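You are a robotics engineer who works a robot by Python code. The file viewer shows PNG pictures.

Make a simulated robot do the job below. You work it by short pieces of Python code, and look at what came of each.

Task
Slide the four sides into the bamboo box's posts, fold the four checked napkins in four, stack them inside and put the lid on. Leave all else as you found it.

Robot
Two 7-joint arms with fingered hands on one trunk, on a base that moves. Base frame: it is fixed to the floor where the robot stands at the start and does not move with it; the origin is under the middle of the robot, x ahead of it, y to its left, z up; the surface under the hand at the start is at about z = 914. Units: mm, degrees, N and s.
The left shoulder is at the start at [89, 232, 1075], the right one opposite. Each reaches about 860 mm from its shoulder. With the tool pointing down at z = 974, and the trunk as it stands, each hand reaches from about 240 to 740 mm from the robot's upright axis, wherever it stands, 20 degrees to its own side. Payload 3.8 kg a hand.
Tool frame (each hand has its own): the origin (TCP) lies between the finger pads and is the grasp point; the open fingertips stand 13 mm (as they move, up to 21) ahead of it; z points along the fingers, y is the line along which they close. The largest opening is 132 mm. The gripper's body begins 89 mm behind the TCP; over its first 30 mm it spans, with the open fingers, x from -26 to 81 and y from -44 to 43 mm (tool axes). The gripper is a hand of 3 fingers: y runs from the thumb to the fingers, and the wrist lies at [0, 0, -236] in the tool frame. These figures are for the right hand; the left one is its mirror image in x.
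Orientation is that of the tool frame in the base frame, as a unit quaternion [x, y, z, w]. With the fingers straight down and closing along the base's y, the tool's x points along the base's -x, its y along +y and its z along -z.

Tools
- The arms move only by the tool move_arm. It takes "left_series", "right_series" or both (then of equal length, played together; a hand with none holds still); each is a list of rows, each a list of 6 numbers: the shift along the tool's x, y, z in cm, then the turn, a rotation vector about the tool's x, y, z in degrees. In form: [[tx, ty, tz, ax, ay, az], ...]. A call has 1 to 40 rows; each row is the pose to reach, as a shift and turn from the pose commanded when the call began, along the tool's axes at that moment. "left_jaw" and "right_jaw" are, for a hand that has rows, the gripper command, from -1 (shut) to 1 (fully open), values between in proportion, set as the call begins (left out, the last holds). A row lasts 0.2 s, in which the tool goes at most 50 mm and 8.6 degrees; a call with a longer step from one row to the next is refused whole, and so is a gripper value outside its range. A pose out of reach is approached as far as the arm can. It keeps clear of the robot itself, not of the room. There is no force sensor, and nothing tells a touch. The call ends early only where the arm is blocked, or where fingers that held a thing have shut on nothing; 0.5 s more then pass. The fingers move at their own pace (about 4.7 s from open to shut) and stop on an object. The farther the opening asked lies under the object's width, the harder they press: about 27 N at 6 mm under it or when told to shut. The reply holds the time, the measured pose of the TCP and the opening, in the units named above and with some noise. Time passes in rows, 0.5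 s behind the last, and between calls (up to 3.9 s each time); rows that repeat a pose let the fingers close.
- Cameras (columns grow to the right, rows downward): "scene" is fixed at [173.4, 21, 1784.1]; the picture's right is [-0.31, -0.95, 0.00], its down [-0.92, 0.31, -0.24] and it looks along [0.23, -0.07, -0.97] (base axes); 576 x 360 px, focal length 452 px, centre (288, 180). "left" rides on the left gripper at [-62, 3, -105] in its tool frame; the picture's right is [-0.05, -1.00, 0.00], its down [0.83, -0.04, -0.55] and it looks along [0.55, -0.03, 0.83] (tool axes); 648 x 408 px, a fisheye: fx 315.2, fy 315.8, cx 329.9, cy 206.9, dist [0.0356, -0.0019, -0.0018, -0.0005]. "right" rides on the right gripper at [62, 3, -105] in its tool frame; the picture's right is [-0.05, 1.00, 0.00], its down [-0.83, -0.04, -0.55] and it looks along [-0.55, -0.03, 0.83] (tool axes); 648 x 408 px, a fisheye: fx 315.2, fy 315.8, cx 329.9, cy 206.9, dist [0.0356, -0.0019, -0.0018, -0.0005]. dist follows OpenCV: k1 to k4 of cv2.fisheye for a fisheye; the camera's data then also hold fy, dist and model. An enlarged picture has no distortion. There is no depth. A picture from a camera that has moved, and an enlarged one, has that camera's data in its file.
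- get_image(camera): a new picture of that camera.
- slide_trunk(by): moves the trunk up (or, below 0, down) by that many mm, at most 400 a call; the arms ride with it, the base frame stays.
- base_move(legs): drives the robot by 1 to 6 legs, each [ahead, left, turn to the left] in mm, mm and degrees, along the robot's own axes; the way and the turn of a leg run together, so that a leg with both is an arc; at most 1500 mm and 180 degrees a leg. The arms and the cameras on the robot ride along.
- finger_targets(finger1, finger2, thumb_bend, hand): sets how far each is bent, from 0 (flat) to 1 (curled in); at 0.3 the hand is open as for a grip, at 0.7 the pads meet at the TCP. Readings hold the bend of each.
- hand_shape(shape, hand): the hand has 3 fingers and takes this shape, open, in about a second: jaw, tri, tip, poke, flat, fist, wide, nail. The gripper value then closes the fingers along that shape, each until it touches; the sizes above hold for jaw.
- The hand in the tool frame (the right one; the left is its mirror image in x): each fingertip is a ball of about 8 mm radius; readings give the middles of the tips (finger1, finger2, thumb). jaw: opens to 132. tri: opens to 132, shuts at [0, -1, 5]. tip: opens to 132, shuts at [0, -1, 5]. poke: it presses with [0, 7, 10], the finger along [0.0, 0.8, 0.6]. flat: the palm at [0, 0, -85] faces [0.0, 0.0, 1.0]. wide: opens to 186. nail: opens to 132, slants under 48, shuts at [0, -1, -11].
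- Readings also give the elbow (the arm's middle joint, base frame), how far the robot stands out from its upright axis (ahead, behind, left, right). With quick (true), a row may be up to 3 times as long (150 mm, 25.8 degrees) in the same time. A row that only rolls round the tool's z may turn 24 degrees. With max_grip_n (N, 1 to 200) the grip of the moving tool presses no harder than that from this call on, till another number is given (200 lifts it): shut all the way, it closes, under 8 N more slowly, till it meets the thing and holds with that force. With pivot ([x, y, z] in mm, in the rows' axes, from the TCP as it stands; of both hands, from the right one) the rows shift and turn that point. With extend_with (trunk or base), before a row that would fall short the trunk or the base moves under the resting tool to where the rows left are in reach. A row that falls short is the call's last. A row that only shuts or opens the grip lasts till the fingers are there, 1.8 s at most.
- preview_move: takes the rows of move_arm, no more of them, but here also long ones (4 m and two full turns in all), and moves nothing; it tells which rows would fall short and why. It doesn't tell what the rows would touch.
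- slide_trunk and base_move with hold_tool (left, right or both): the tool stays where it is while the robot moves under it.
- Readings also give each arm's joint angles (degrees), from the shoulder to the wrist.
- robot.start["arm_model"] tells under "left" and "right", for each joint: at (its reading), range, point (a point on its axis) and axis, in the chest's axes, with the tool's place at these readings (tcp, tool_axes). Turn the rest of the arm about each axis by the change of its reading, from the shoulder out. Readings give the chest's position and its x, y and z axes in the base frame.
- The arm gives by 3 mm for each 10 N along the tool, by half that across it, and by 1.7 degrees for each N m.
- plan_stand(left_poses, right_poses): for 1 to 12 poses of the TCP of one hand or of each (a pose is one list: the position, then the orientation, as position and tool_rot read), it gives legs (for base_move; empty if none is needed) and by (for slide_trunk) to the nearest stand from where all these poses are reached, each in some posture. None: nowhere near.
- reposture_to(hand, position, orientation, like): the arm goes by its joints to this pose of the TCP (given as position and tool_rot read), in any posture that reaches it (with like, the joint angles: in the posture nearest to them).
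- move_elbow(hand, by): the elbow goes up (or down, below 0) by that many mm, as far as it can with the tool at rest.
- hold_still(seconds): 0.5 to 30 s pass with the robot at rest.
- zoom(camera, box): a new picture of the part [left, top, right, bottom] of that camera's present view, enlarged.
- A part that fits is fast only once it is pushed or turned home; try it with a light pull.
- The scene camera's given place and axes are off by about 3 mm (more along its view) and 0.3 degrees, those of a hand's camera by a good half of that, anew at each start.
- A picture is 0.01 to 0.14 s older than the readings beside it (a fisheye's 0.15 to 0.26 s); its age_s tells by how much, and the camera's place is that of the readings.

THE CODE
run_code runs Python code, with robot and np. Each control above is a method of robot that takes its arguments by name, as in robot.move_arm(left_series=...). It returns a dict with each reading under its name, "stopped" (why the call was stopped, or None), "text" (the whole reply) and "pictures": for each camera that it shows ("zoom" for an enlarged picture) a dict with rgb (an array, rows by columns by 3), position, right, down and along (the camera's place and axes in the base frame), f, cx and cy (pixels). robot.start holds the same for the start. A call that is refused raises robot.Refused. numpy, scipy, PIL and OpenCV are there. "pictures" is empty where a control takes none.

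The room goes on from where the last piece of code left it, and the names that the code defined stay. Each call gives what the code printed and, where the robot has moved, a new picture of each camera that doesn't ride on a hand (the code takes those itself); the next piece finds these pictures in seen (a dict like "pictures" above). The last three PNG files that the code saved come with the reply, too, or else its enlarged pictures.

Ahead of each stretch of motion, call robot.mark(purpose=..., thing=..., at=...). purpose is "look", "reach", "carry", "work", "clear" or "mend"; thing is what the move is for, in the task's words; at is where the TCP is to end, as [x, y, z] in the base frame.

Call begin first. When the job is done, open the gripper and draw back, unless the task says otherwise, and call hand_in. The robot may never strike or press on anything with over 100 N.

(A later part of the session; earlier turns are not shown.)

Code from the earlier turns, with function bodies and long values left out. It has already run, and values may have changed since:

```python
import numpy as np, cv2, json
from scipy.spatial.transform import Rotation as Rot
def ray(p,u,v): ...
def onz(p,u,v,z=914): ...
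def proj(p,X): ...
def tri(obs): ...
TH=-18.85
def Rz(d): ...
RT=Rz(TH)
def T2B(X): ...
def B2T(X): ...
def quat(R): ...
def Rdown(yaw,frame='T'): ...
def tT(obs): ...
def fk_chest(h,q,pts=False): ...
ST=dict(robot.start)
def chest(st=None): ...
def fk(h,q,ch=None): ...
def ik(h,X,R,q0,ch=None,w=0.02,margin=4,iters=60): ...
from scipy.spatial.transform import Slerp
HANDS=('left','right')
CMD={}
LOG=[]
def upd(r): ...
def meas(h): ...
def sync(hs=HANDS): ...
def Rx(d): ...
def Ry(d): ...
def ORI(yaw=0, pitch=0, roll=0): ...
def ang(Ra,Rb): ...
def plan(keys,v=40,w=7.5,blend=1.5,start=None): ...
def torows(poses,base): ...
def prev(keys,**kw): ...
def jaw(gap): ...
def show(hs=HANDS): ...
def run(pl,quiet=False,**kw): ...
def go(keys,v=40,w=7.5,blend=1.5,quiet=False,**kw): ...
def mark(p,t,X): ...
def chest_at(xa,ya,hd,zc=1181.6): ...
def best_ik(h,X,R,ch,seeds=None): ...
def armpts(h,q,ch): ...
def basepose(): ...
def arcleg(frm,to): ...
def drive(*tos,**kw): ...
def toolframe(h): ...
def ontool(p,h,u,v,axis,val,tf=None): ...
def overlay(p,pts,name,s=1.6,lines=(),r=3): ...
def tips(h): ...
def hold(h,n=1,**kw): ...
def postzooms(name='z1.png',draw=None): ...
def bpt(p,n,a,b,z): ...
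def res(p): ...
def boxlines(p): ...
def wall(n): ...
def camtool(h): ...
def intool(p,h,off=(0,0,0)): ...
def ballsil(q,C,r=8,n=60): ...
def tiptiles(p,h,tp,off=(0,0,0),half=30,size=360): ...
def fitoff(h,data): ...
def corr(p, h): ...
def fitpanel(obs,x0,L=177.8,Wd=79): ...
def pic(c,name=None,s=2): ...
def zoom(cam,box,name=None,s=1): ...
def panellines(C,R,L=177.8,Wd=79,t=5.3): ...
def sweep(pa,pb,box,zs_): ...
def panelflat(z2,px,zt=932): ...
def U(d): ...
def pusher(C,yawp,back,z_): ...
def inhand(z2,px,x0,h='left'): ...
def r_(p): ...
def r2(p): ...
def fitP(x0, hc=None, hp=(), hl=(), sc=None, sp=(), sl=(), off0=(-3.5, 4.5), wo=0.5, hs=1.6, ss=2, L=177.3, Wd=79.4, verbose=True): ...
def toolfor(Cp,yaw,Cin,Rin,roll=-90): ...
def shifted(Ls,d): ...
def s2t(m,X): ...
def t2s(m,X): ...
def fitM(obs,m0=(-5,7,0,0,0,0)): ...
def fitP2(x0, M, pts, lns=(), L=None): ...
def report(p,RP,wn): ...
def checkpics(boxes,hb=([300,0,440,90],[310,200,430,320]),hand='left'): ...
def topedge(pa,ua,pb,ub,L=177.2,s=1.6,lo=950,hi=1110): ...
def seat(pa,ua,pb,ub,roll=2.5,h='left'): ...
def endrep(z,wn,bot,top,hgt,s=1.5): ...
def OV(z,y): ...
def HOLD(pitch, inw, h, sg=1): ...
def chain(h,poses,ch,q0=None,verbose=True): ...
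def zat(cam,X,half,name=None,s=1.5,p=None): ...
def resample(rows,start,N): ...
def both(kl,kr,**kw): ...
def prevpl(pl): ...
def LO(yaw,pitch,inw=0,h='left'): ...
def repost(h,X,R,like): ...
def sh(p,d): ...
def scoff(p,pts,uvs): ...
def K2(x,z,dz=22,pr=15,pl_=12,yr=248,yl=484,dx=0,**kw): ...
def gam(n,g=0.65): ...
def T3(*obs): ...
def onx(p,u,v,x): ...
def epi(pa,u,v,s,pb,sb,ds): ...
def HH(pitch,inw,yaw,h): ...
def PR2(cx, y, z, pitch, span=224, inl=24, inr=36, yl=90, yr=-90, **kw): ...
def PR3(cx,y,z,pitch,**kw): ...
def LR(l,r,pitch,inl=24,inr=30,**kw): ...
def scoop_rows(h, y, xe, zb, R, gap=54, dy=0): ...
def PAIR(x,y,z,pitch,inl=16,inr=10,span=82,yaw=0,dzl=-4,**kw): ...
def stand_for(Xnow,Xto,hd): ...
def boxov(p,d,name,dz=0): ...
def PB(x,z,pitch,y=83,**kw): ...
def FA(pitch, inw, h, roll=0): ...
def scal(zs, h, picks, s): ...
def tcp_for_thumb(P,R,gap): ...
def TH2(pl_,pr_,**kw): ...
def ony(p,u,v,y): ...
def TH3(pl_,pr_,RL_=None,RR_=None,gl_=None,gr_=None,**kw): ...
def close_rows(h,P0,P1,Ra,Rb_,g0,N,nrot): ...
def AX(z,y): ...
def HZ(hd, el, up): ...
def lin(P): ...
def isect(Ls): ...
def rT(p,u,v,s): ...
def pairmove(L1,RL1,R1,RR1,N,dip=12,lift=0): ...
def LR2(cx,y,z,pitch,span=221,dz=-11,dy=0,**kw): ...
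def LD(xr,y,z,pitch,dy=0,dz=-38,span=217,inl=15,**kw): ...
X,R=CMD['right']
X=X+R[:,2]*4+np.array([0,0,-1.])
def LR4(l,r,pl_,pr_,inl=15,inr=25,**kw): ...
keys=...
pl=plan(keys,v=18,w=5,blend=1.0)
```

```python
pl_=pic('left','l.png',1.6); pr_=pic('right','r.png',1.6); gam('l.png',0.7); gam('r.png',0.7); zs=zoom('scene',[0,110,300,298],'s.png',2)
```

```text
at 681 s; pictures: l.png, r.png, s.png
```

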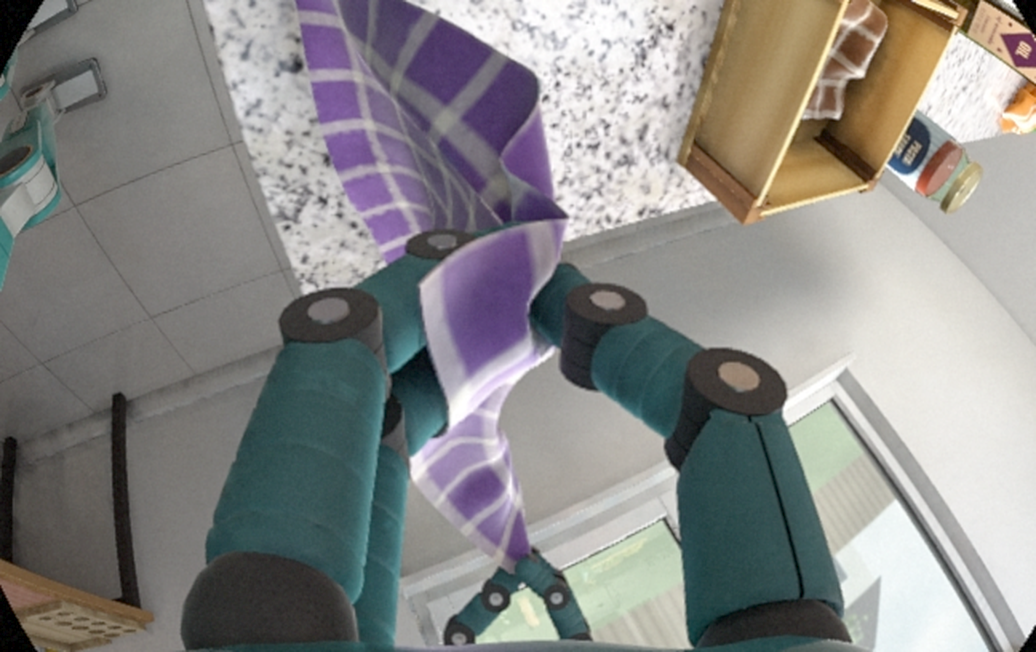

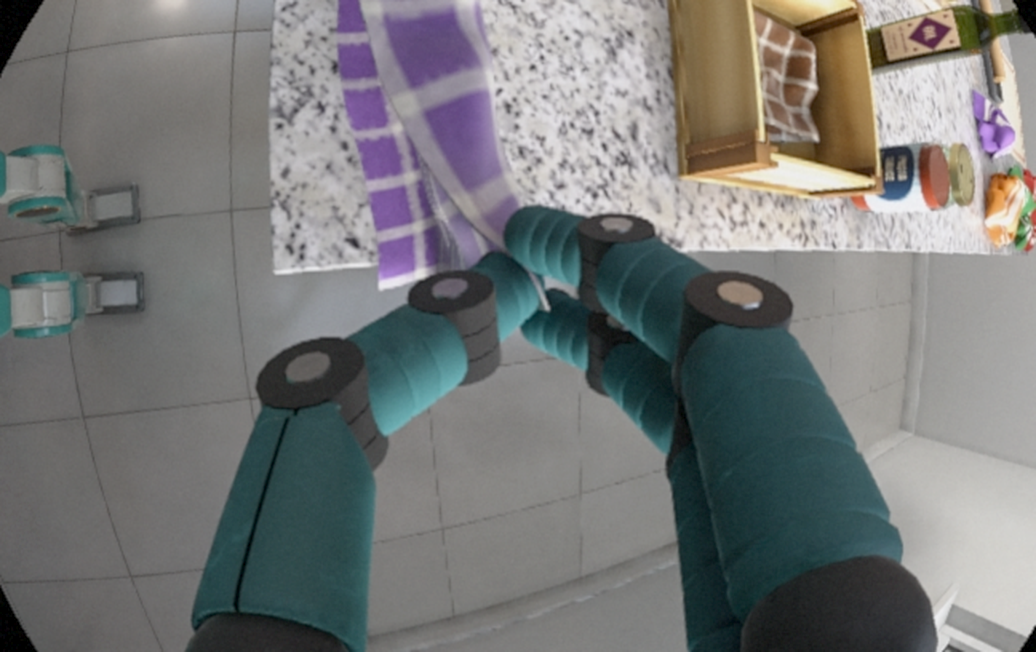

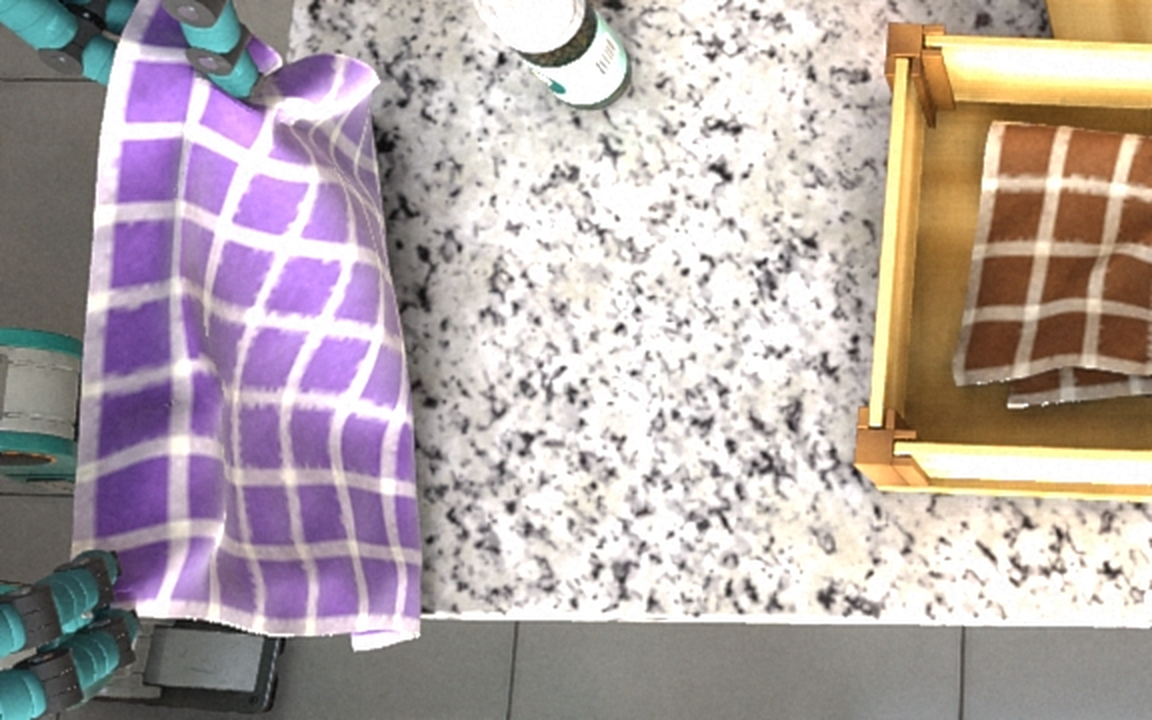

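```python
keys=[LR4((388,390,1072),(170,398,1102),28,28,inl=16,inr=25),LR4((384,308,1016),(166,312,1046),30,30,inl=13,inr=25)]
pl=plan(keys,v=15,w=5,blend=1.0)
if prevpl(pl):
    mark('work','purple napkin',keys[-1]['right'][0]); run(pl)
```

```text
13 rows: every row is in reach
left T [ 384.3  307.8 1016. ] err [ 0.3 -0.2  0. ] aerr 0.2 gap 0.0 q [  94   39  -74   57   85  -59 -144] elb [ 594.  678. 1212.]
right T [ 165.6  311.6 1046.3] err [-0.4 -0.4  0.3] aerr 0.2 gap 0.0 q [100  44 -86  54 114 -50  19] elb [ -57.  691. 1242.]
at 689 s; pictures: scene
```

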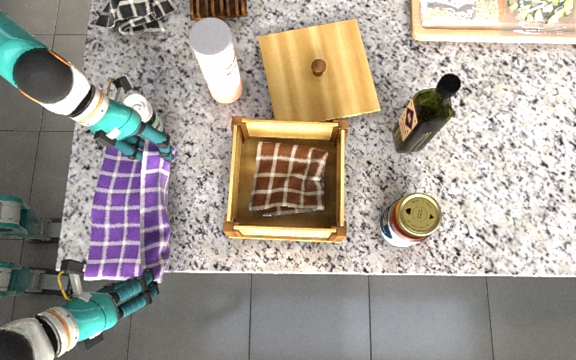

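```python
pl_=pic('left','l.png',1.6); pr_=pic('right','r.png',1.6); gam('l.png',0.7); gam('r.png',0.7); zs=zoom('scene',[0,110,300,298],'s.png',2)
```

```text
at 689 s; pictures: l.png, r.png, s.png
```

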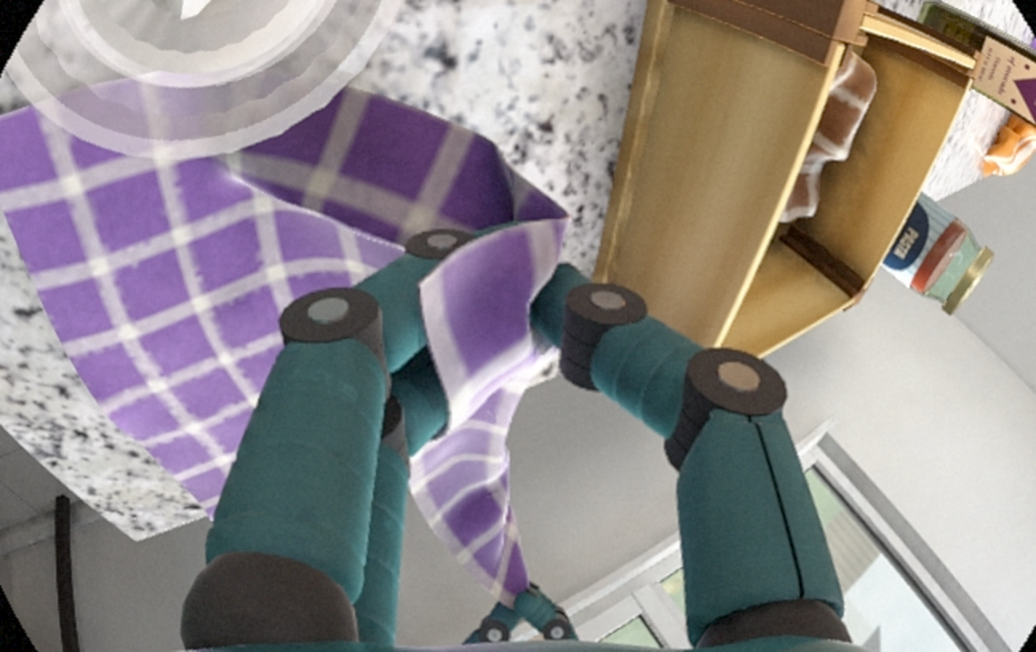

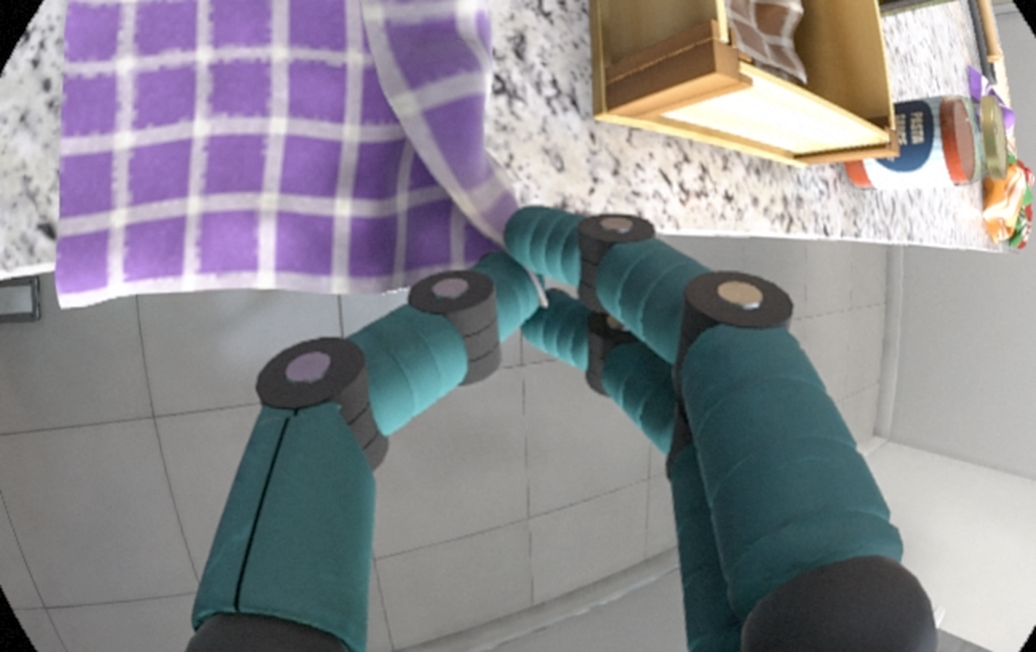

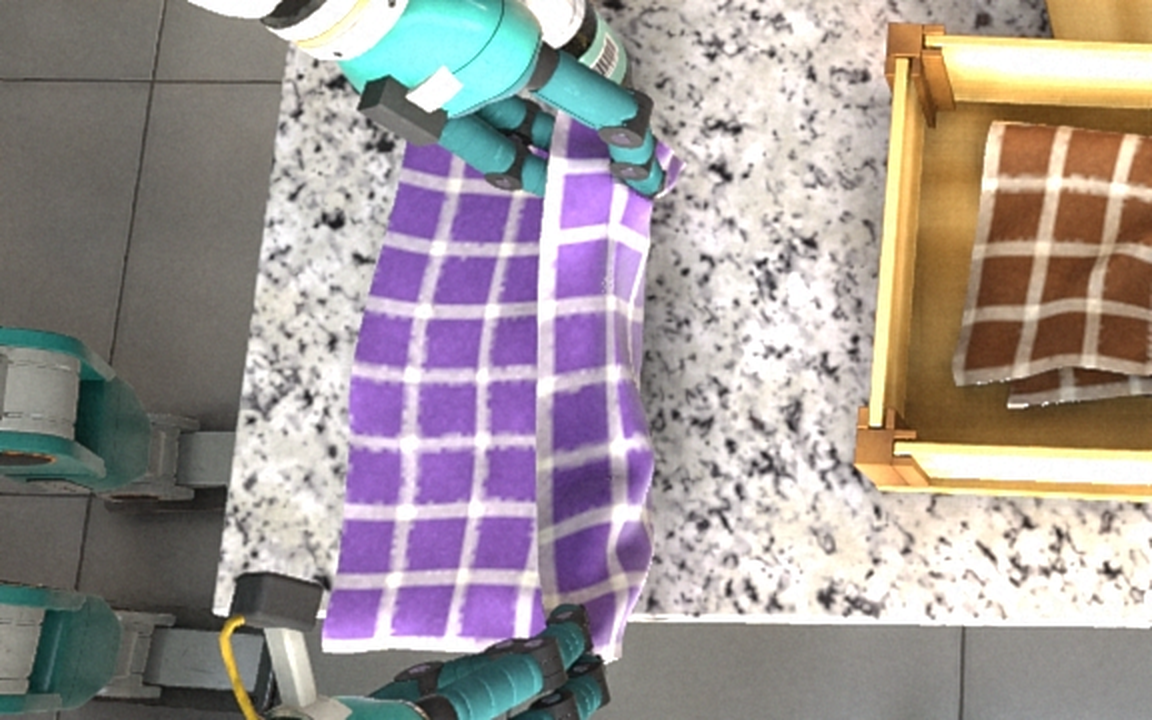

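```python
keys=[LR4((368,292,1010),(149,295,1042),30,30,inl=13,inr=25),LR4((374,327,1003),(155,330,1038),30,30,inl=12,inr=25),LR4((377,362,988),(159,384,1016),30,30,inl=12,inr=25),LR4((379,392,964),(162,424,978),30,32,inl=12,inr=22)]
pl=plan(keys,v=14,w=5,blend=0.8)
if prevpl(pl):
    mark('work','purple napkin',keys[-1]['right'][0]); run(pl)
```

```text
14 rows: every row is in reach
left T [378.3 392.3 964.2] err [-0.7  0.3  0.2] aerr 0.4 gap 0.0 q [  90   50  -80   86   72  -56 -120] elb [ 653.  700. 1205.]
right T [161.3 424.3 978.2] err [-0.7  0.3  0.2] aerr 0.3 gap 0.0 q [ 104   59 -103   96   87  -31   58] elb [-129.  733. 1274.]
at 692 s; pictures: scene
```

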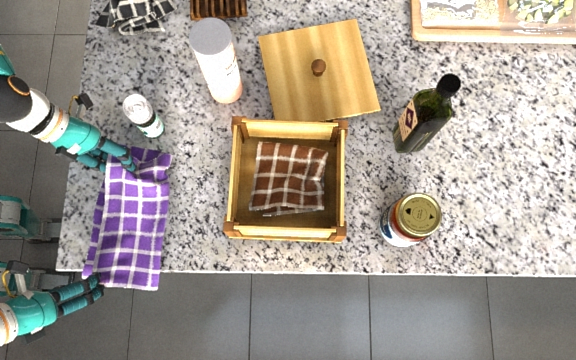

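```python
pl_=pic('left','l.png',1.6); pr_=pic('right','r.png',1.6); gam('l.png',0.7); gam('r.png',0.7); zs=zoom('scene',[0,110,300,298],'s.png',2)
```

```text
at 695 s; pictures: l.png, r.png, s.png
```

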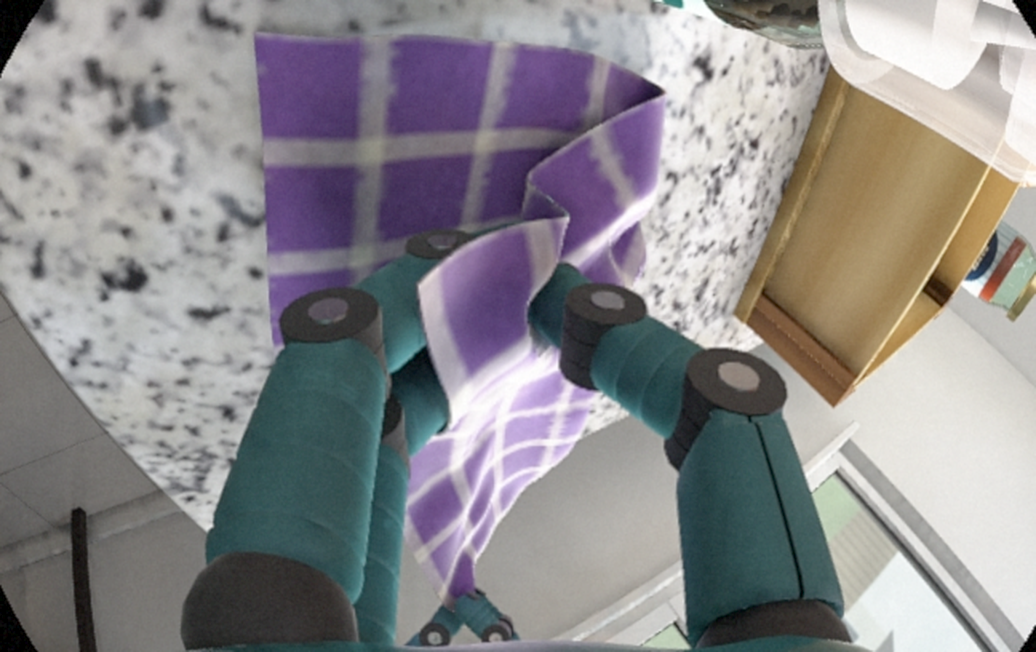

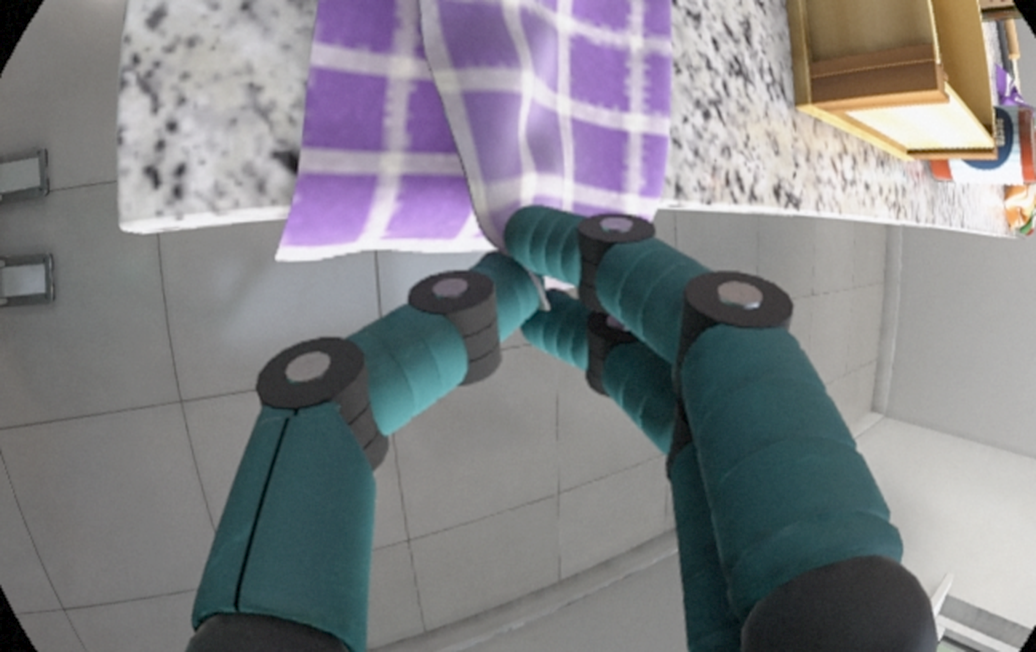

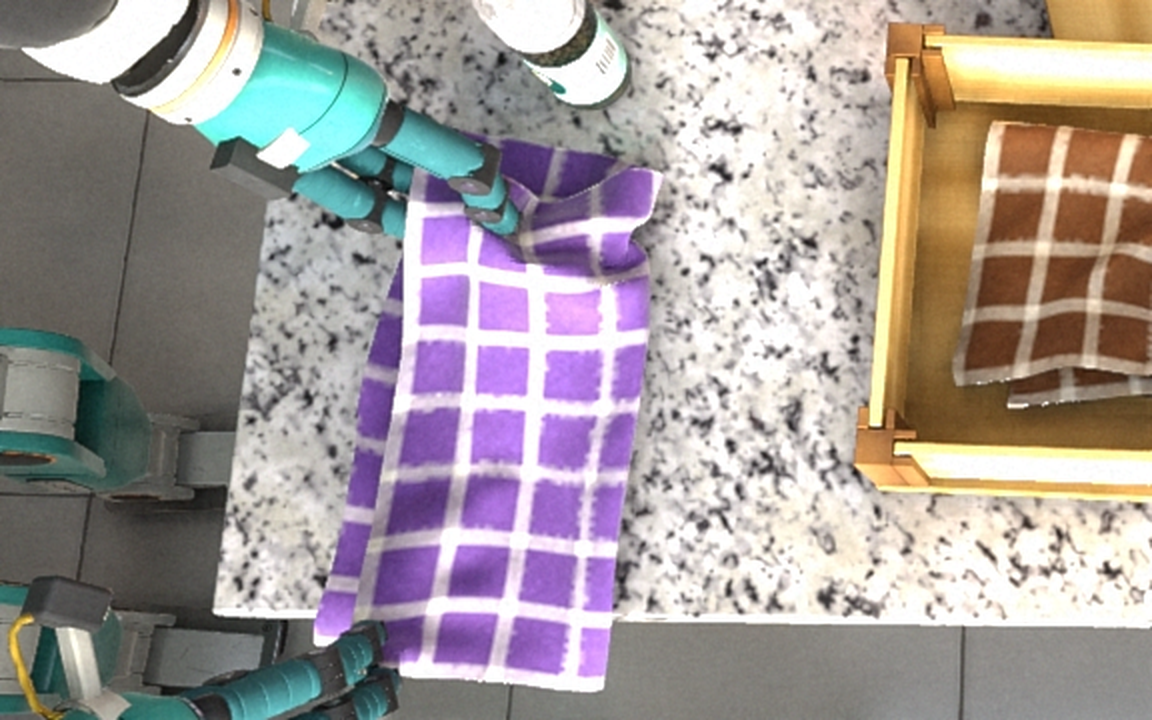

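```python
for (u,v) in [(277,260),(300,160),(318,0)]: print('R',B2T(onz(pr_,u/1.6,v/1.6,917)).round(1))
for (u,v) in [(255,33),(275,345),(500,42),(665,92)]: print('L',B2T(onz(pl_,u/1.6,v/1.6,916)).round(1))
keys=[LR4((389,405,953),(168,451,958),30,35,inl=12,inr=20),LR4((393,413,943),(172,466,944),30,38,inl=12,inr=18)]
pl=plan(keys,v=12,w=5,blend=0.8)
if prevpl(pl):
    mark('work','purple napkin',keys[-1]['right'][0]); run(pl)
```

```text
R [172.2 477.3 917. ]
R [202.6 468.  917. ]
R [257.1 462.1 917. ]
L [442.1 440.9 916. ]
L [348.7 458.7 916. ]
L [430.1 378.4 916. ]
L [409.3 312.6 916. ]
6 rows: every row is in reach
left T [392.3 413.9 943.5] err [-0.7  0.9  0.5] aerr 0.4 gap 0.0 q [  87   53  -80   93   68  -55 -116] elb [ 673.  708. 1196.]
right T [171.7 466.  944.8] err [-0.3 -0.   0.8] aerr 0.3 gap 0.0 q [ 100   60 -103  110   50  -37   92] elb [-135.  731. 1257.]
at 701 s; pictures: scene
```

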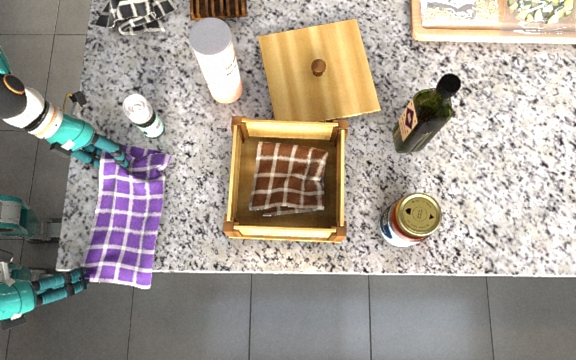

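```python
pl_=pic('left','l.png',1.6); pr_=pic('right','r.png',1.6); gam('l.png',0.7); gam('r.png',0.7); zs=zoom('scene',[0,110,300,298],'s.png',2)
```

```text
at 704 s; pictures: l.png, r.png, s.png
```

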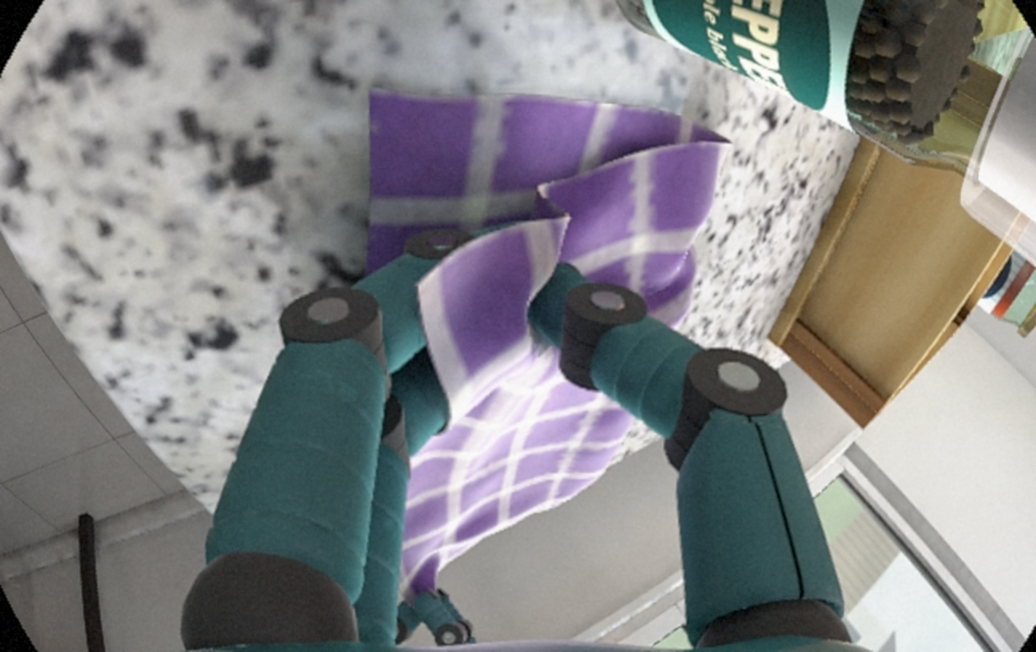

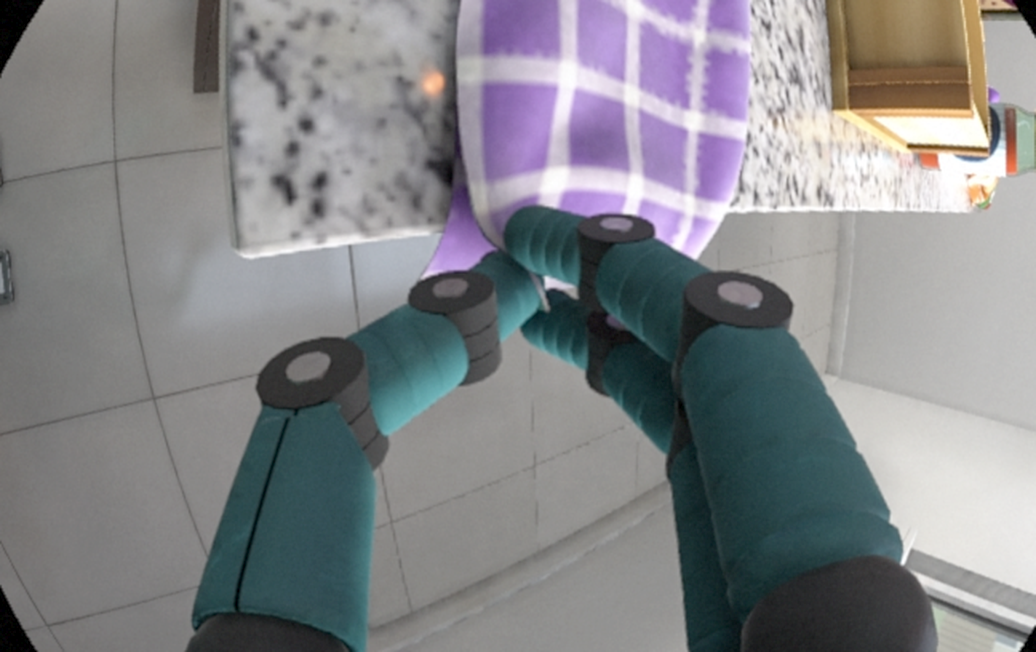

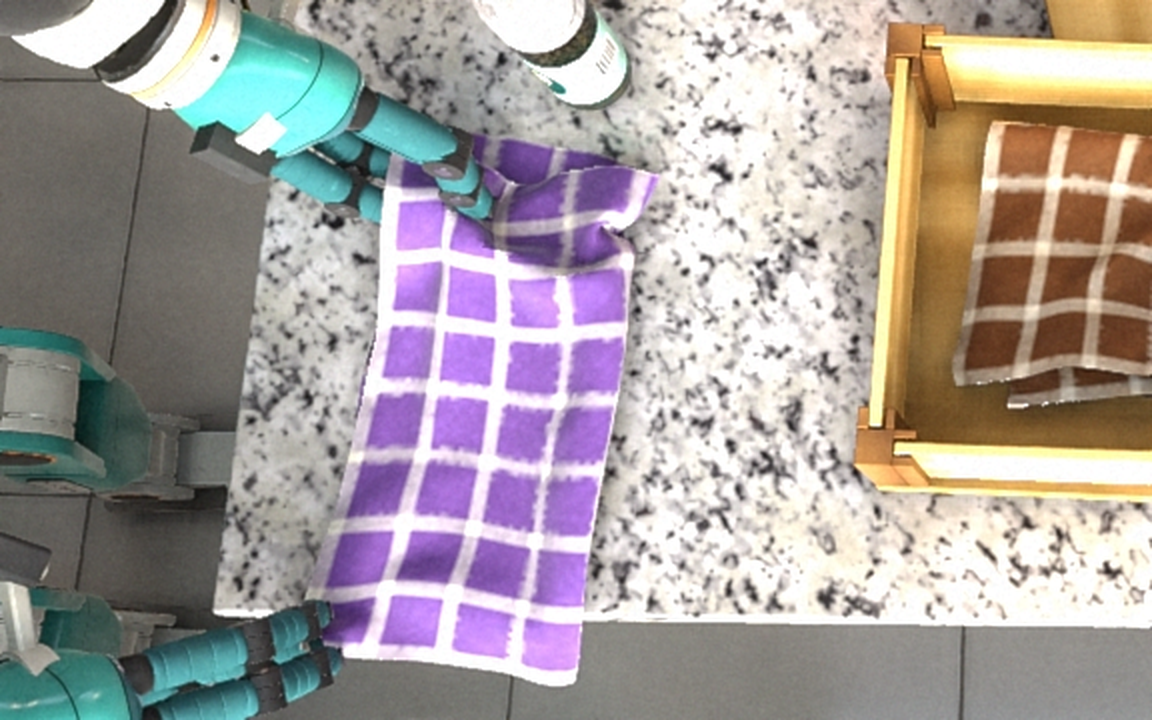

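```python
XL,RL_=CMD['left']; XR,RR_=CMD['right']
mark('clear','purple napkin',XL+np.array([10,70,25]))
dl=[(1,0,0),(2,1,0),(4,3,1),(7,10,2),(10,25,2),(12,45,5),(12,68,22)]
dr=[(0,0,-3),(0,0,-5),(0,1,-5),(-1,6,-4),(-3,18,-2),(-4,35,6),(-4,52,28)]
run(dict(left=[(XL+np.array(d),RL_) for d in dl],right=[(XR+np.array(d),RR_) for d in dr]),left_jaw=jaw(34),right_jaw=jaw(34))
```

```text
left T [404.6 481.4 964.2] err [-0.4  0.4 -0.8] aerr 0.5 gap 35.2 q [  88   62  -80  111   65  -59 -106] elb [ 711.  736. 1217.]
right T [167.4 518.5 971.8] err [-0.6  0.5 -0.2] aerr 0.3 gap 35.6 q [ 101   66 -101  123   48  -44   96] elb [-161.  756. 1271.]
at 706 s; pictures: scene
```

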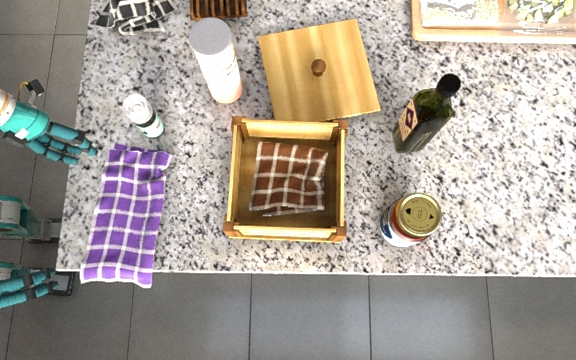

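```python
pl_=pic('left','l.png',1.6); pr_=pic('right','r.png',1.6); gam('l.png',0.7); gam('r.png',0.7); zs=zoom('scene',[0,110,300,298],'s.png',2)
```

```text
at 706 s; pictures: l.png, r.png, s.png
```

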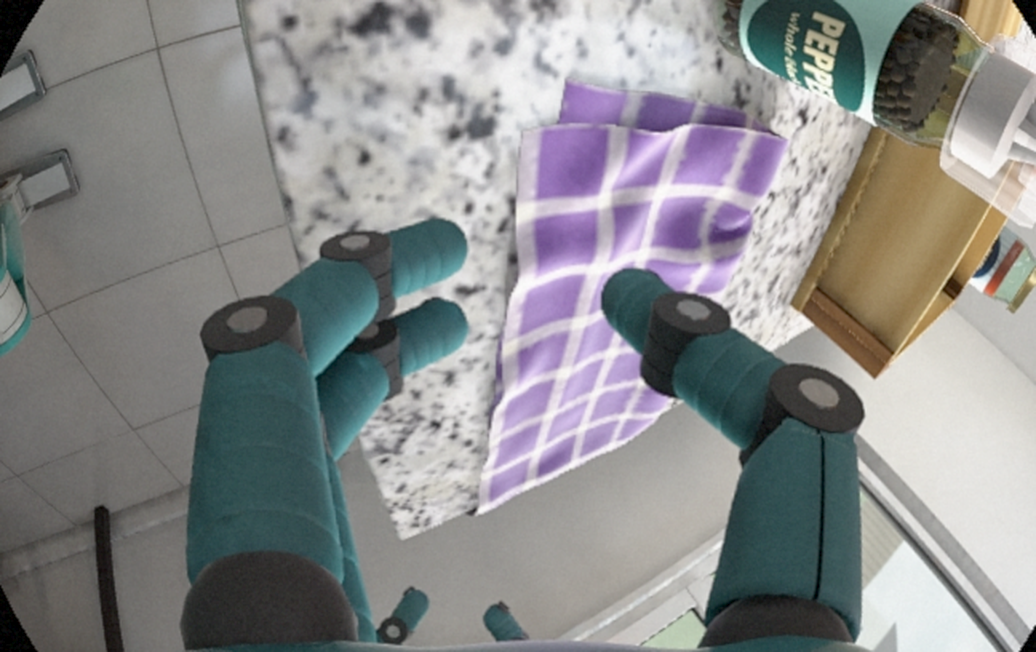

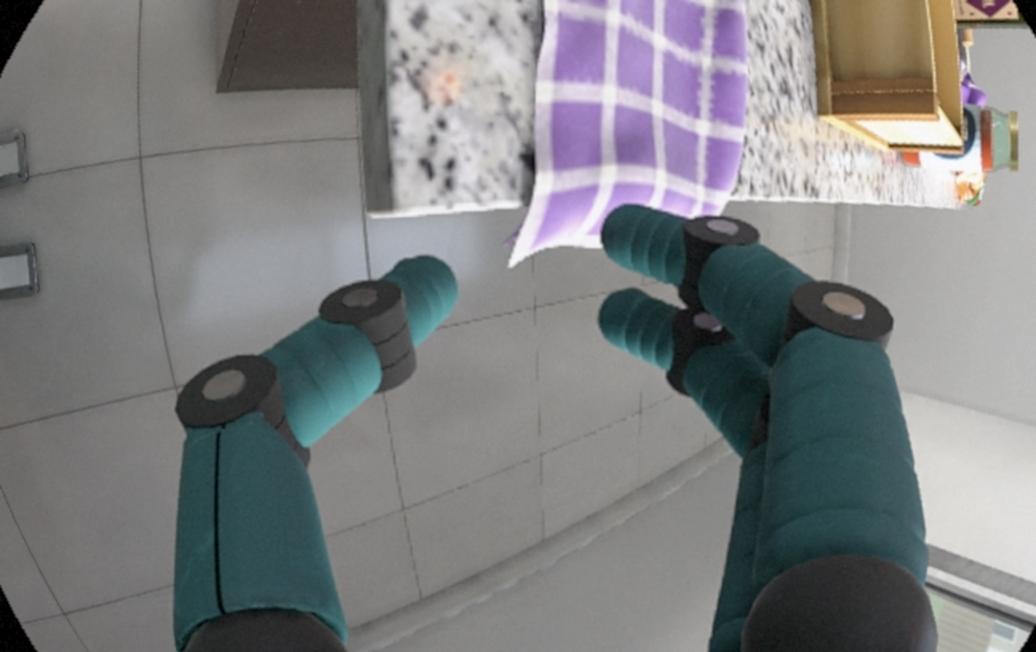

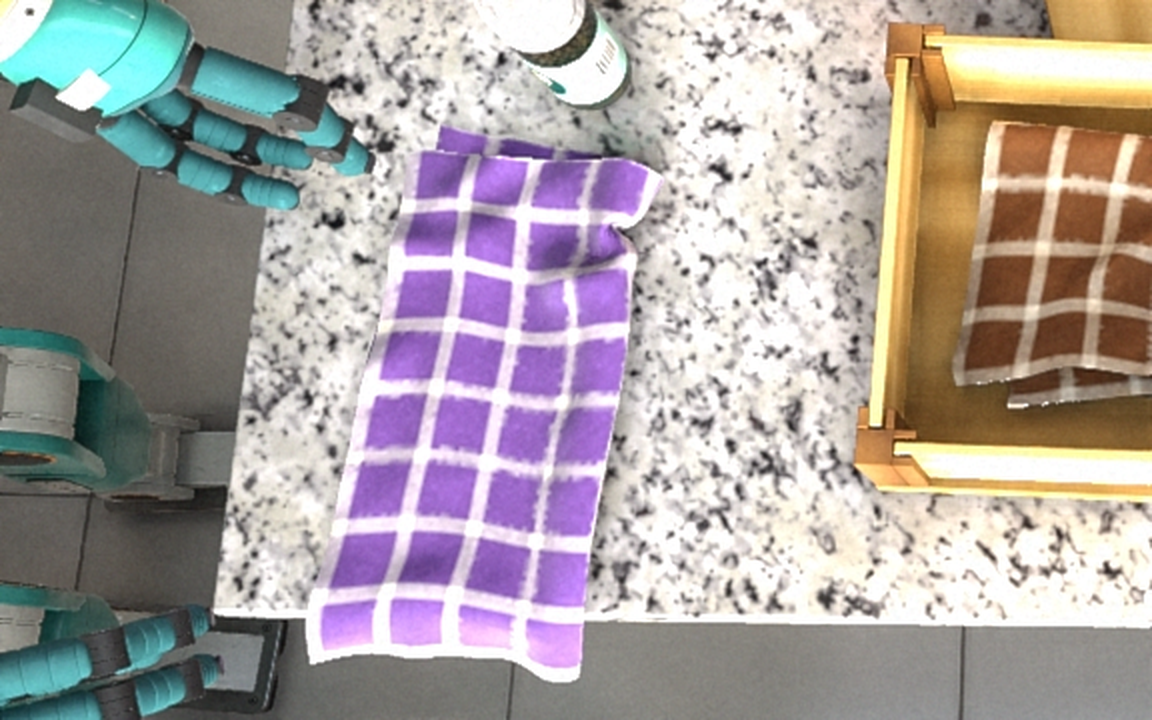

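```python
kl=[dict(left=([370,505,1010],FA(50,12,'left'))),dict(left=([335,510,1015],FA(72,12,'left')))]
kr=[dict(right=([165,520,1020],Rz(-90)@HH(45,12,-30,'right'))),dict(right=([170,515,1025],Rz(-90)@HH(58,8,30,'right'))),dict(right=([180,510,1015],FA(72,4,'right')))]
pl=both(kl,kr,v=30,w=7.8)
print(ST['right_joint angles']); chain('right',[CMD['right']]+[k['right'] for k in kr],chest())
ok=prevpl(pl)
```

```text
[101.1, 65.8, -100.7, 123.2, 47.7, -43.8, 95.9]
   right [168. 518. 972.] [ 101.   66. -101.  123.   48.  -44.   96.] 0.0
   right [ 165.  520. 1020.] [ 119.   63. -115.  128.   42.  -49.   51.] 0.0
   right [ 170.  515. 1025.] [ 129.   49. -131.  132.   22.  -61.   19.] 0.0
   right [ 180.  510. 1015.] [ 131.   27. -142.  130.   16.  -80.  -18.] 0.0
26 rows: right hand would fall short: row 25, 26 (row 25: the arm would meet the robot's body; short by 0.0 mm and 17.0 degrees; another posture of the arm reaches the last pose; with extend_with the robot looks for a place from which the rows are in reach)
at 706 s; pictures: scene
```

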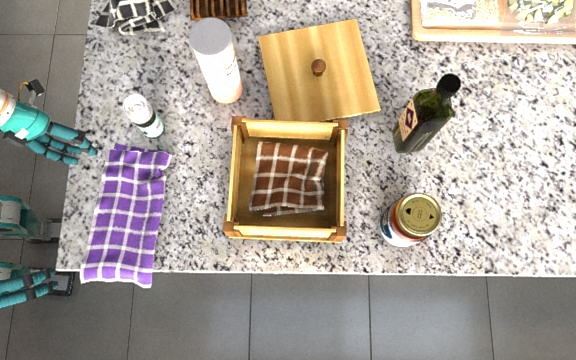

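```python
import re
print(len(LOG)); print(LOG[-1][:1500])
```

```text
220
t: 706.0
left_position: [538.4, 324.9, 964.2]
left_tool_rot: [0.182, 0.943, -0.24, -0.139]
left_finger_gap: 35.2
left_shape: jaw
left_bend: [0.6, 0.6, 0.6]
left_fingertips: [[-11.8, 25.5, 5.1], [12.6, 25.7, 4.7], [0.2, -25.8, 4.5]]
left_joint angles: [87.7, 62.0, -80.0, 110.8, 64.9, -58.8, -105.6]
left_elbow: [911.0, 467.1, 1217.0]
right_position: [325.9, 436.6, 971.8]
right_tool_rot: [0.93, -0.104, 0.095, 0.341]
right_finger_gap: 35.6
right_shape: jaw
right_bend: [0.6, 0.6, 0.59]
right_fingertips: [[12.5, 25.5, 5.1], [-11.4, 24.9, 5.0], [-0.3, -26.1, 3.6]]
right_joint angles: [101.1, 65.8, -100.7, 123.2, 47.7, -43.8, 95.9]
right_elbow: [91.8, 767.1, 1271.2]
left joints allow a turn about the tool's z of: [70.0, -360.0]
right joints allow a turn about the tool's z of: [170.0, -330.0]
trunk travel left (down, up): [-479.0, 3.0]
robot x, y, heading: [591.1, 875.2, -109.4]
stands out: [580.0, 280.0, 510.0, 510.0]
chest position: [599.1, 891.7, 1181.6]
chest axes: [[-0.3286, -0.9349, -0.1339], [0.9434, -0.3316, 0.0], [-0.0444, -0.1263, 0.991]]
at 706 s; pictures: none, as the robot has not moved
```

```python
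import ast
def parse(t):
    d={}
    for l in t.split('\n'):
        if ': ' in l:
            k,v=l.split(': ',1)
            try: d[k]=ast.literal_eval(v)
            except: pass
    return d
for i in range(160,196):
    d=parse(LOG[i])
    if 'left_position' not in d: continue
    x,y,h=d['robot x, y, heading']; b=B2T([x,y,0])
    s='%d t%.0f base(%d,%d,%d) ch%d'%(i,d['t'],b[0],b[1],round(h-TH),d['chest position'][2])
    for hh in HANDS:
        R=RT.T@Rot.from_quat(d[hh+'_tool_rot']).as_matrix()
        s+=' | %s z%s g%d q%s'%(B2T(d[hh+'_position']).round().astype(int).tolist(),R[:,2].round(2).tolist(),d[hh+'_finger_gap'],np.round(d[hh+'_joint angles']).astype(int).tolist())
    print(s.replace(', ',','))
```

```text
160 t472 base(273,1022,-90) ch1182 | [457,413,1213] z[-0.49,-0.57,-0.66] g0 q[93,71,-57,89,101,-60,-149] | [238,406,1216] z[0.65,-0.49,-0.59] g0 q[126,58,-107,84,140,-31,17]
161 t477 base(273,1022,-90) ch1182 | [409,370,1054] z[-0.41,-0.45,-0.79] g0 q[87,54,-65,77,92,-58,-145] | [185,374,1057] z[0.53,-0.42,-0.74] g0 q[110,54,-106,76,134,-33,16]
162 t479 base(273,1022,-90) ch1182 | [389,320,1043] z[-0.41,-0.46,-0.79] g0 q[90,44,-66,59,94,-58,-155] | [165,324,1045] z[0.53,-0.42,-0.74] g0 q[104,47,-101,58,140,-42,4]
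163 t482 base(273,1022,-90) ch1182 | [410,462,942] z[-0.41,-0.35,-0.84] g0 q[78,61,-72,97,85,-50,-132] | [184,480,942] z[0.5,-0.34,-0.8] g0 q[114,55,-126,100,125,-13,33]
164 t484 base(273,1022,-90) ch1182 | [411,490,936] z[-0.41,-0.38,-0.83] g0 q[76,64,-72,106,78,-48,-125] | [186,512,938] z[0.5,-0.36,-0.79] g0 q[123,51,-140,109,123,1,40]
165 t488 base(273,1022,-90) ch1182 | [394,312,1044] z[-0.41,-0.45,-0.79] g0 q[90,42,-66,54,95,-58,-158] | [171,303,1046] z[0.5,-0.43,-0.75] g0 q[103,42,-100,48,139,-45,4]
166 t491 base(273,1022,-90) ch1182 | [410,456,946] z[-0.41,-0.37,-0.83] g0 q[78,61,-71,97,84,-50,-132] | [185,468,947] z[0.5,-0.35,-0.79] g0 q[113,55,-124,98,125,-14,32]
167 t492 base(273,1022,-90) ch1182 | [410,459,934] z[-0.41,-0.4,-0.82] g0 q[76,61,-72,99,80,-47,-129] | [184,470,937] z[0.5,-0.38,-0.78] g0 q[114,54,-128,100,122,-9,35]
168 t496 base(273,1022,-90) ch1181 | [415,540,1010] z[-0.41,-0.45,-0.79] g35 q[79,75,-67,123,75,-52,-114] | [172,548,1010] z[0.51,-0.43,-0.74] g36 q[139,58,-147,122,164,4,-1]
169 t505 base(-445,411,2) ch1181 | [36,565,1010] z[0.47,-0.39,-0.79] g35 q[79,75,-67,123,75,-52,-114] | [35,322,1009] z[0.41,0.52,-0.75] g36 q[139,58,-147,122,164,4,-1]
170 t510 base(-445,411,2) ch1181 | [35,565,1010] z[0.47,-0.39,-0.79] g35 q[79,75,-67,123,75,-52,-114] | [90,355,950] z[0.96,0.24,-0.16] g36 q[79,47,-102,120,-21,-81,-62]
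171 t512 base(-445,411,2) ch1181 | [121,493,908] z[0.97,-0.24,-0.08] g53 q[49,41,-72,105,-40,-57,-79] | [127,376,910] z[0.97,0.24,-0.09] g53 q[75,39,-102,104,-28,-78,-58]
172 t515 base(-445,411,2) ch1181 | [121,493,908] z[0.97,-0.24,-0.08] g53 q[49,41,-72,105,-39,-57,-79] | [179,388,930] z[1.0,0.0,-0.09] g53 q[77,29,-96,91,-15,-84,-65]
173 t518 base(-445,411,2) ch1181 | [151,477,903] z[1.0,0.0,-0.08] g53 q[52,28,-70,94,-37,-71,-84] | [171,387,915] z[0.96,0.27,-0.09] g0 q[76,38,-100,96,-27,-68,-57]
174 t521 base(-445,411,2) ch1181 | [171,475,937] z[0.98,-0.17,-0.08] g53 q[55,35,-69,98,-32,-59,-83] | [172,387,916] z[0.96,0.27,-0.09] g0 q[76,38,-100,96,-27,-68,-57]
175 t524 base(-445,411,2) ch1181 | [159,472,916] z[0.98,-0.17,-0.08] g0 q[53,34,-70,97,-36,-59,-82] | [172,387,916] z[0.96,0.27,-0.09] g0 q[76,38,-100,96,-27,-68,-57]
176 t528 base(-445,411,2) ch1181 | [81,456,1273] z[0.57,-0.28,-0.77] g0 q[107,48,-48,94,81,-91,-116] | [86,372,1280] z[0.58,0.17,-0.8] g0 q[126,55,-76,93,94,-81,-112]
177 t532 base(-226,102,0) ch1181 | [297,132,1273] z[0.56,-0.3,-0.77] g0 q[106,48,-48,94,81,-91,-116] | [298,47,1280] z[0.58,0.15,-0.8] g0 q[126,55,-76,93,94,-81,-112]
178 t537 base(-226,102,0) ch1181 | [450,127,1048] z[0.48,-0.29,-0.83] g0 q[90,32,-56,64,71,-70,-138] | [451,44,1051] z[0.5,0.16,-0.85] g0 q[103,38,-83,66,85,-61,-128]
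179 t538 base(-226,102,0) ch1181 | [461,131,1049] z[0.48,-0.29,-0.83] g0 q[91,31,-56,60,72,-69,-140] | [475,48,1062] z[0.5,0.16,-0.85] g0 q[104,34,-81,54,88,-62,-136]
180 t542 base(-226,102,0) ch1181 | [331,123,958] z[0.07,-0.27,-0.96] g0 q[83,33,-57,73,84,-83,-129] | [332,40,964] z[0.09,0.17,-0.98] g0 q[97,42,-83,76,100,-72,-126]
181 t543 base(-226,102,0) ch1181 | [328,123,950] z[0.08,-0.28,-0.96] g0 q[82,33,-58,74,83,-82,-128] | [328,39,954] z[0.09,0.17,-0.98] g0 q[96,42,-83,77,99,-71,-125]
182 t546 base(-226,102,0) ch1181 | [324,124,1058] z[0.13,-0.27,-0.95] g26 q[90,36,-53,77,86,-90,-125] | [324,39,1060] z[0.14,0.17,-0.97] g26 q[105,46,-79,79,103,-79,-124]
183 t548 base(-226,102,0) ch1181 | [276,184,1106] z[0.69,-0.24,-0.68] g44 q[84,58,-53,126,56,-82,-101] | [276,19,1105] z[0.69,0.24,-0.69] g44 q[105,66,-81,126,60,-64,-90]
184 t562 base(621,1064,-90) ch1181 | [699,561,1105] z[-0.24,-0.69,-0.68] g44 q[84,58,-53,126,56,-82,-101] | [535,560,1105] z[0.24,-0.69,-0.69] g44 q[106,66,-81,126,61,-64,-91]
185 t564 base(621,1064,-90) ch1181 | [672,565,1005] z[-0.24,-0.82,-0.52] g44 q[71,50,-67,131,19,-81,-91] | [572,565,985] z[0.24,-0.86,-0.46] g44 q[86,51,-91,130,10,-77,-71]
186 t567 base(621,1064,-90) ch1180 | [624,519,894] z[-0.17,-0.87,-0.47] g76 q[65,34,-77,108,0,-75,-86] | [563,507,889] z[0.15,-0.81,-0.57] g91 q[82,44,-95,110,14,-66,-72]
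187 t570 base(622,1063,-90) ch1181 | [628,511,892] z[-0.24,-0.67,-0.7] g79 q[71,38,-71,104,29,-66,-96] | [554,490,902] z[0.24,-0.49,-0.84] g103 q[94,48,-95,97,62,-45,-99]
188 t572 base(622,1063,-90) ch1181 | [629,560,891] z[-0.24,-0.67,-0.7] g79 q[68,40,-72,114,25,-73,-91] | [554,571,902] z[0.24,-0.49,-0.84] g103 q[92,53,-95,116,50,-53,-83]
189 t574 base(622,1063,-90) ch1181 | [624,530,890] z[-0.24,-0.67,-0.7] g80 q[70,38,-72,108,26,-69,-94] | [555,497,897] z[0.24,-0.5,-0.83] g104 q[93,48,-96,99,59,-45,-96]
190 t577 base(622,1063,-90) ch1181 | [626,560,891] z[-0.24,-0.67,-0.7] g80 q[68,39,-73,114,24,-73,-91] | [555,576,898] z[0.24,-0.5,-0.83] g104 q[91,53,-96,117,47,-54,-82]
191 t578 base(622,1063,-90) ch1181 | [628,566,891] z[-0.24,-0.67,-0.7] g79 q[68,39,-73,115,23,-74,-90] | [555,583,898] z[0.24,-0.5,-0.83] g104 q[91,53,-95,118,47,-54,-80]
192 t582 base(622,1063,-90) ch1181 | [631,541,920] z[-0.28,-0.91,-0.3] g12 q[61,39,-79,116,-15,-72,-84] | [556,541,923] z[0.24,-0.92,-0.3] g26 q[77,47,-99,120,-14,-75,-65]
193 t590 base(622,1063,-90) ch1180 | [693,559,1220] z[-0.44,-0.55,-0.71] g9 q[97,64,-49,111,86,-74,-115] | [491,561,1223] z[0.44,-0.55,-0.71] g0 q[124,81,-89,113,104,-51,-126]
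194 t601 base(622,1063,-90) ch1182 | [579,594,1039] z[-0.56,-0.83,-0.0] g55 q[33,27,-46,127,-18,-47,-39] | [554,501,1288] z[-0.37,-0.61,-0.71] g0 q[140,35,-100,74,92,-91,-58]
195 t605 base(622,1063,-90) ch1182 | [546,553,1051] z[-0.6,-0.8,-0.0] g36 q[42,24,-46,117,-13,-43,-39] | [554,501,1288] z[-0.36,-0.6,-0.71] g0 q[140,35,-100,74,92,-92,-59]
at 706 s; pictures: none, as the robot has not moved
```

```python
XR,RR_=CMD['right']; XL,RL_=CMD['left']
rowsR=[(XR+np.array([0,0,z]),RR_) for z in (25,50)]
Xh=rowsR[-1][0]; rowsR+=[(Xh,RR_@Rz(-22.5*i)) for i in range(1,9)]
Rend=FA(52,12,'right'); Xe=np.array([185,515,1010.]); sl=Slerp([0,1],Rot.from_matrix([rowsR[-1][1],Rend])); print(ang(rowsR[-1][1],Rend))
rowsR+=[(Xh+(Xe-Xh)*t,sl(t).as_matrix()) for t in (0.35,0.7,1)]
rowsL=resample(plan([dict(left=([385,500,1005],FA(40,12,'left'))),dict(left=([345,510,1010],FA(55,12,'left')))])['left'],CMD['left'],len(rowsR))
pl=dict(left=rowsL,right=rowsR)
if prevpl(pl):
    mark('reach','purple napkin',[150,355,905]); run(pl,left_jaw=jaw(54),right_jaw=jaw(54))
    drive((-230,750,-40),(-450,425,0))
```

```text
15.225658403399432
13 rows: right hand would fall short: row 11, 12, 13 (row 11: the arm would meet the robot's body; short by 0.0 mm and 5.0 degrees; another posture of the arm reaches the last pose; with extend_with the robot looks for a place from which the rows are in reach)
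at 706 s; pictures: scene
```

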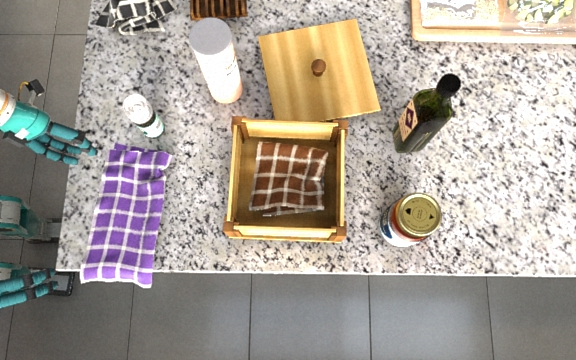

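```python
mark('reach','purple napkin',[150,355,905])
pl=both([dict(left=([385,500,1005],FA(40,12,'left'))),dict(left=([360,510,1010],FA(58,12,'left')))],[dict(right=(XR+np.array([0,0,45]),RR_))],v=25,w=7)
run(pl,left_jaw=jaw(54),right_jaw=jaw(54))
repost('right',[185,505,1015],FA(66,10,'right'),[80,50,-98,122,-10,-78,-66])
drive((-230,750,-40),(-450,425,0))
```

```text
left T [ 359.1  510.1 1010.8] err [-0.9  0.1  0.8] aerr 0.2 gap 54.0 q [ 84  58 -81 131  21 -74 -80] elb [ 702.  728. 1192.]
right T [ 167.9  517.5 1017. ] err [-0.1 -0.5  0. ] aerr 0.2 gap 54.4 q [ 108   68 -101  124   57  -44   91] elb [-161.  767. 1303.]
None
right T [ 185.3  504.9 1015.1] err [0. 0. 0.] aerr 0.0 gap 54.4 q [ 87  57 -90 131  10 -77 -73] elb [-140.  729. 1201.]
stopped None base [-433.4  433.6    0.2] chest [-286.4, 553.1, 1182.2] out [550.0, 280.0, 500.0, 490.0]
left T [  77.7  516.9 1010.4] err [0. 0. 0.] aerr 0.0 gap 54.0 q [ 84  58 -82 131  21 -74 -80] elb [-144.  858. 1192.]
right T [  84.6  342.7 1014.9] err [0. 0. 0.] aerr 0.0 gap 54.4 q [ 87  57 -90 131   9 -77 -73] elb [-136.   16. 1201.]
at 721 s; pictures: scene
```

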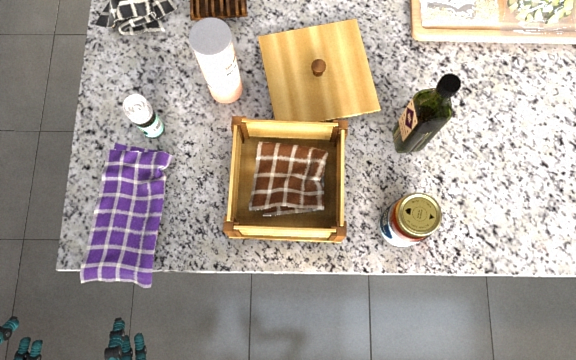

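```python
pl_=pic('left','l.png',1.6); pr_=pic('right','r.png',1.6); gam('l.png',0.8); gam('r.png',0.8); zs=zoom('scene',[20,220,220,345],'s.png',2)
print([ (proj(zs,T2B(t))*2).round() for t in tips('left')],[ (proj(zs,T2B(t))*2).round() for t in tips('right')])
```

```text
[array([ -3., 716.]), array([ 74., 732.]), array([-73., 610.])] [array([668., 679.]), array([584., 695.]), array([551., 605.])]
at 721 s; pictures: l.png, r.png, s.png
```

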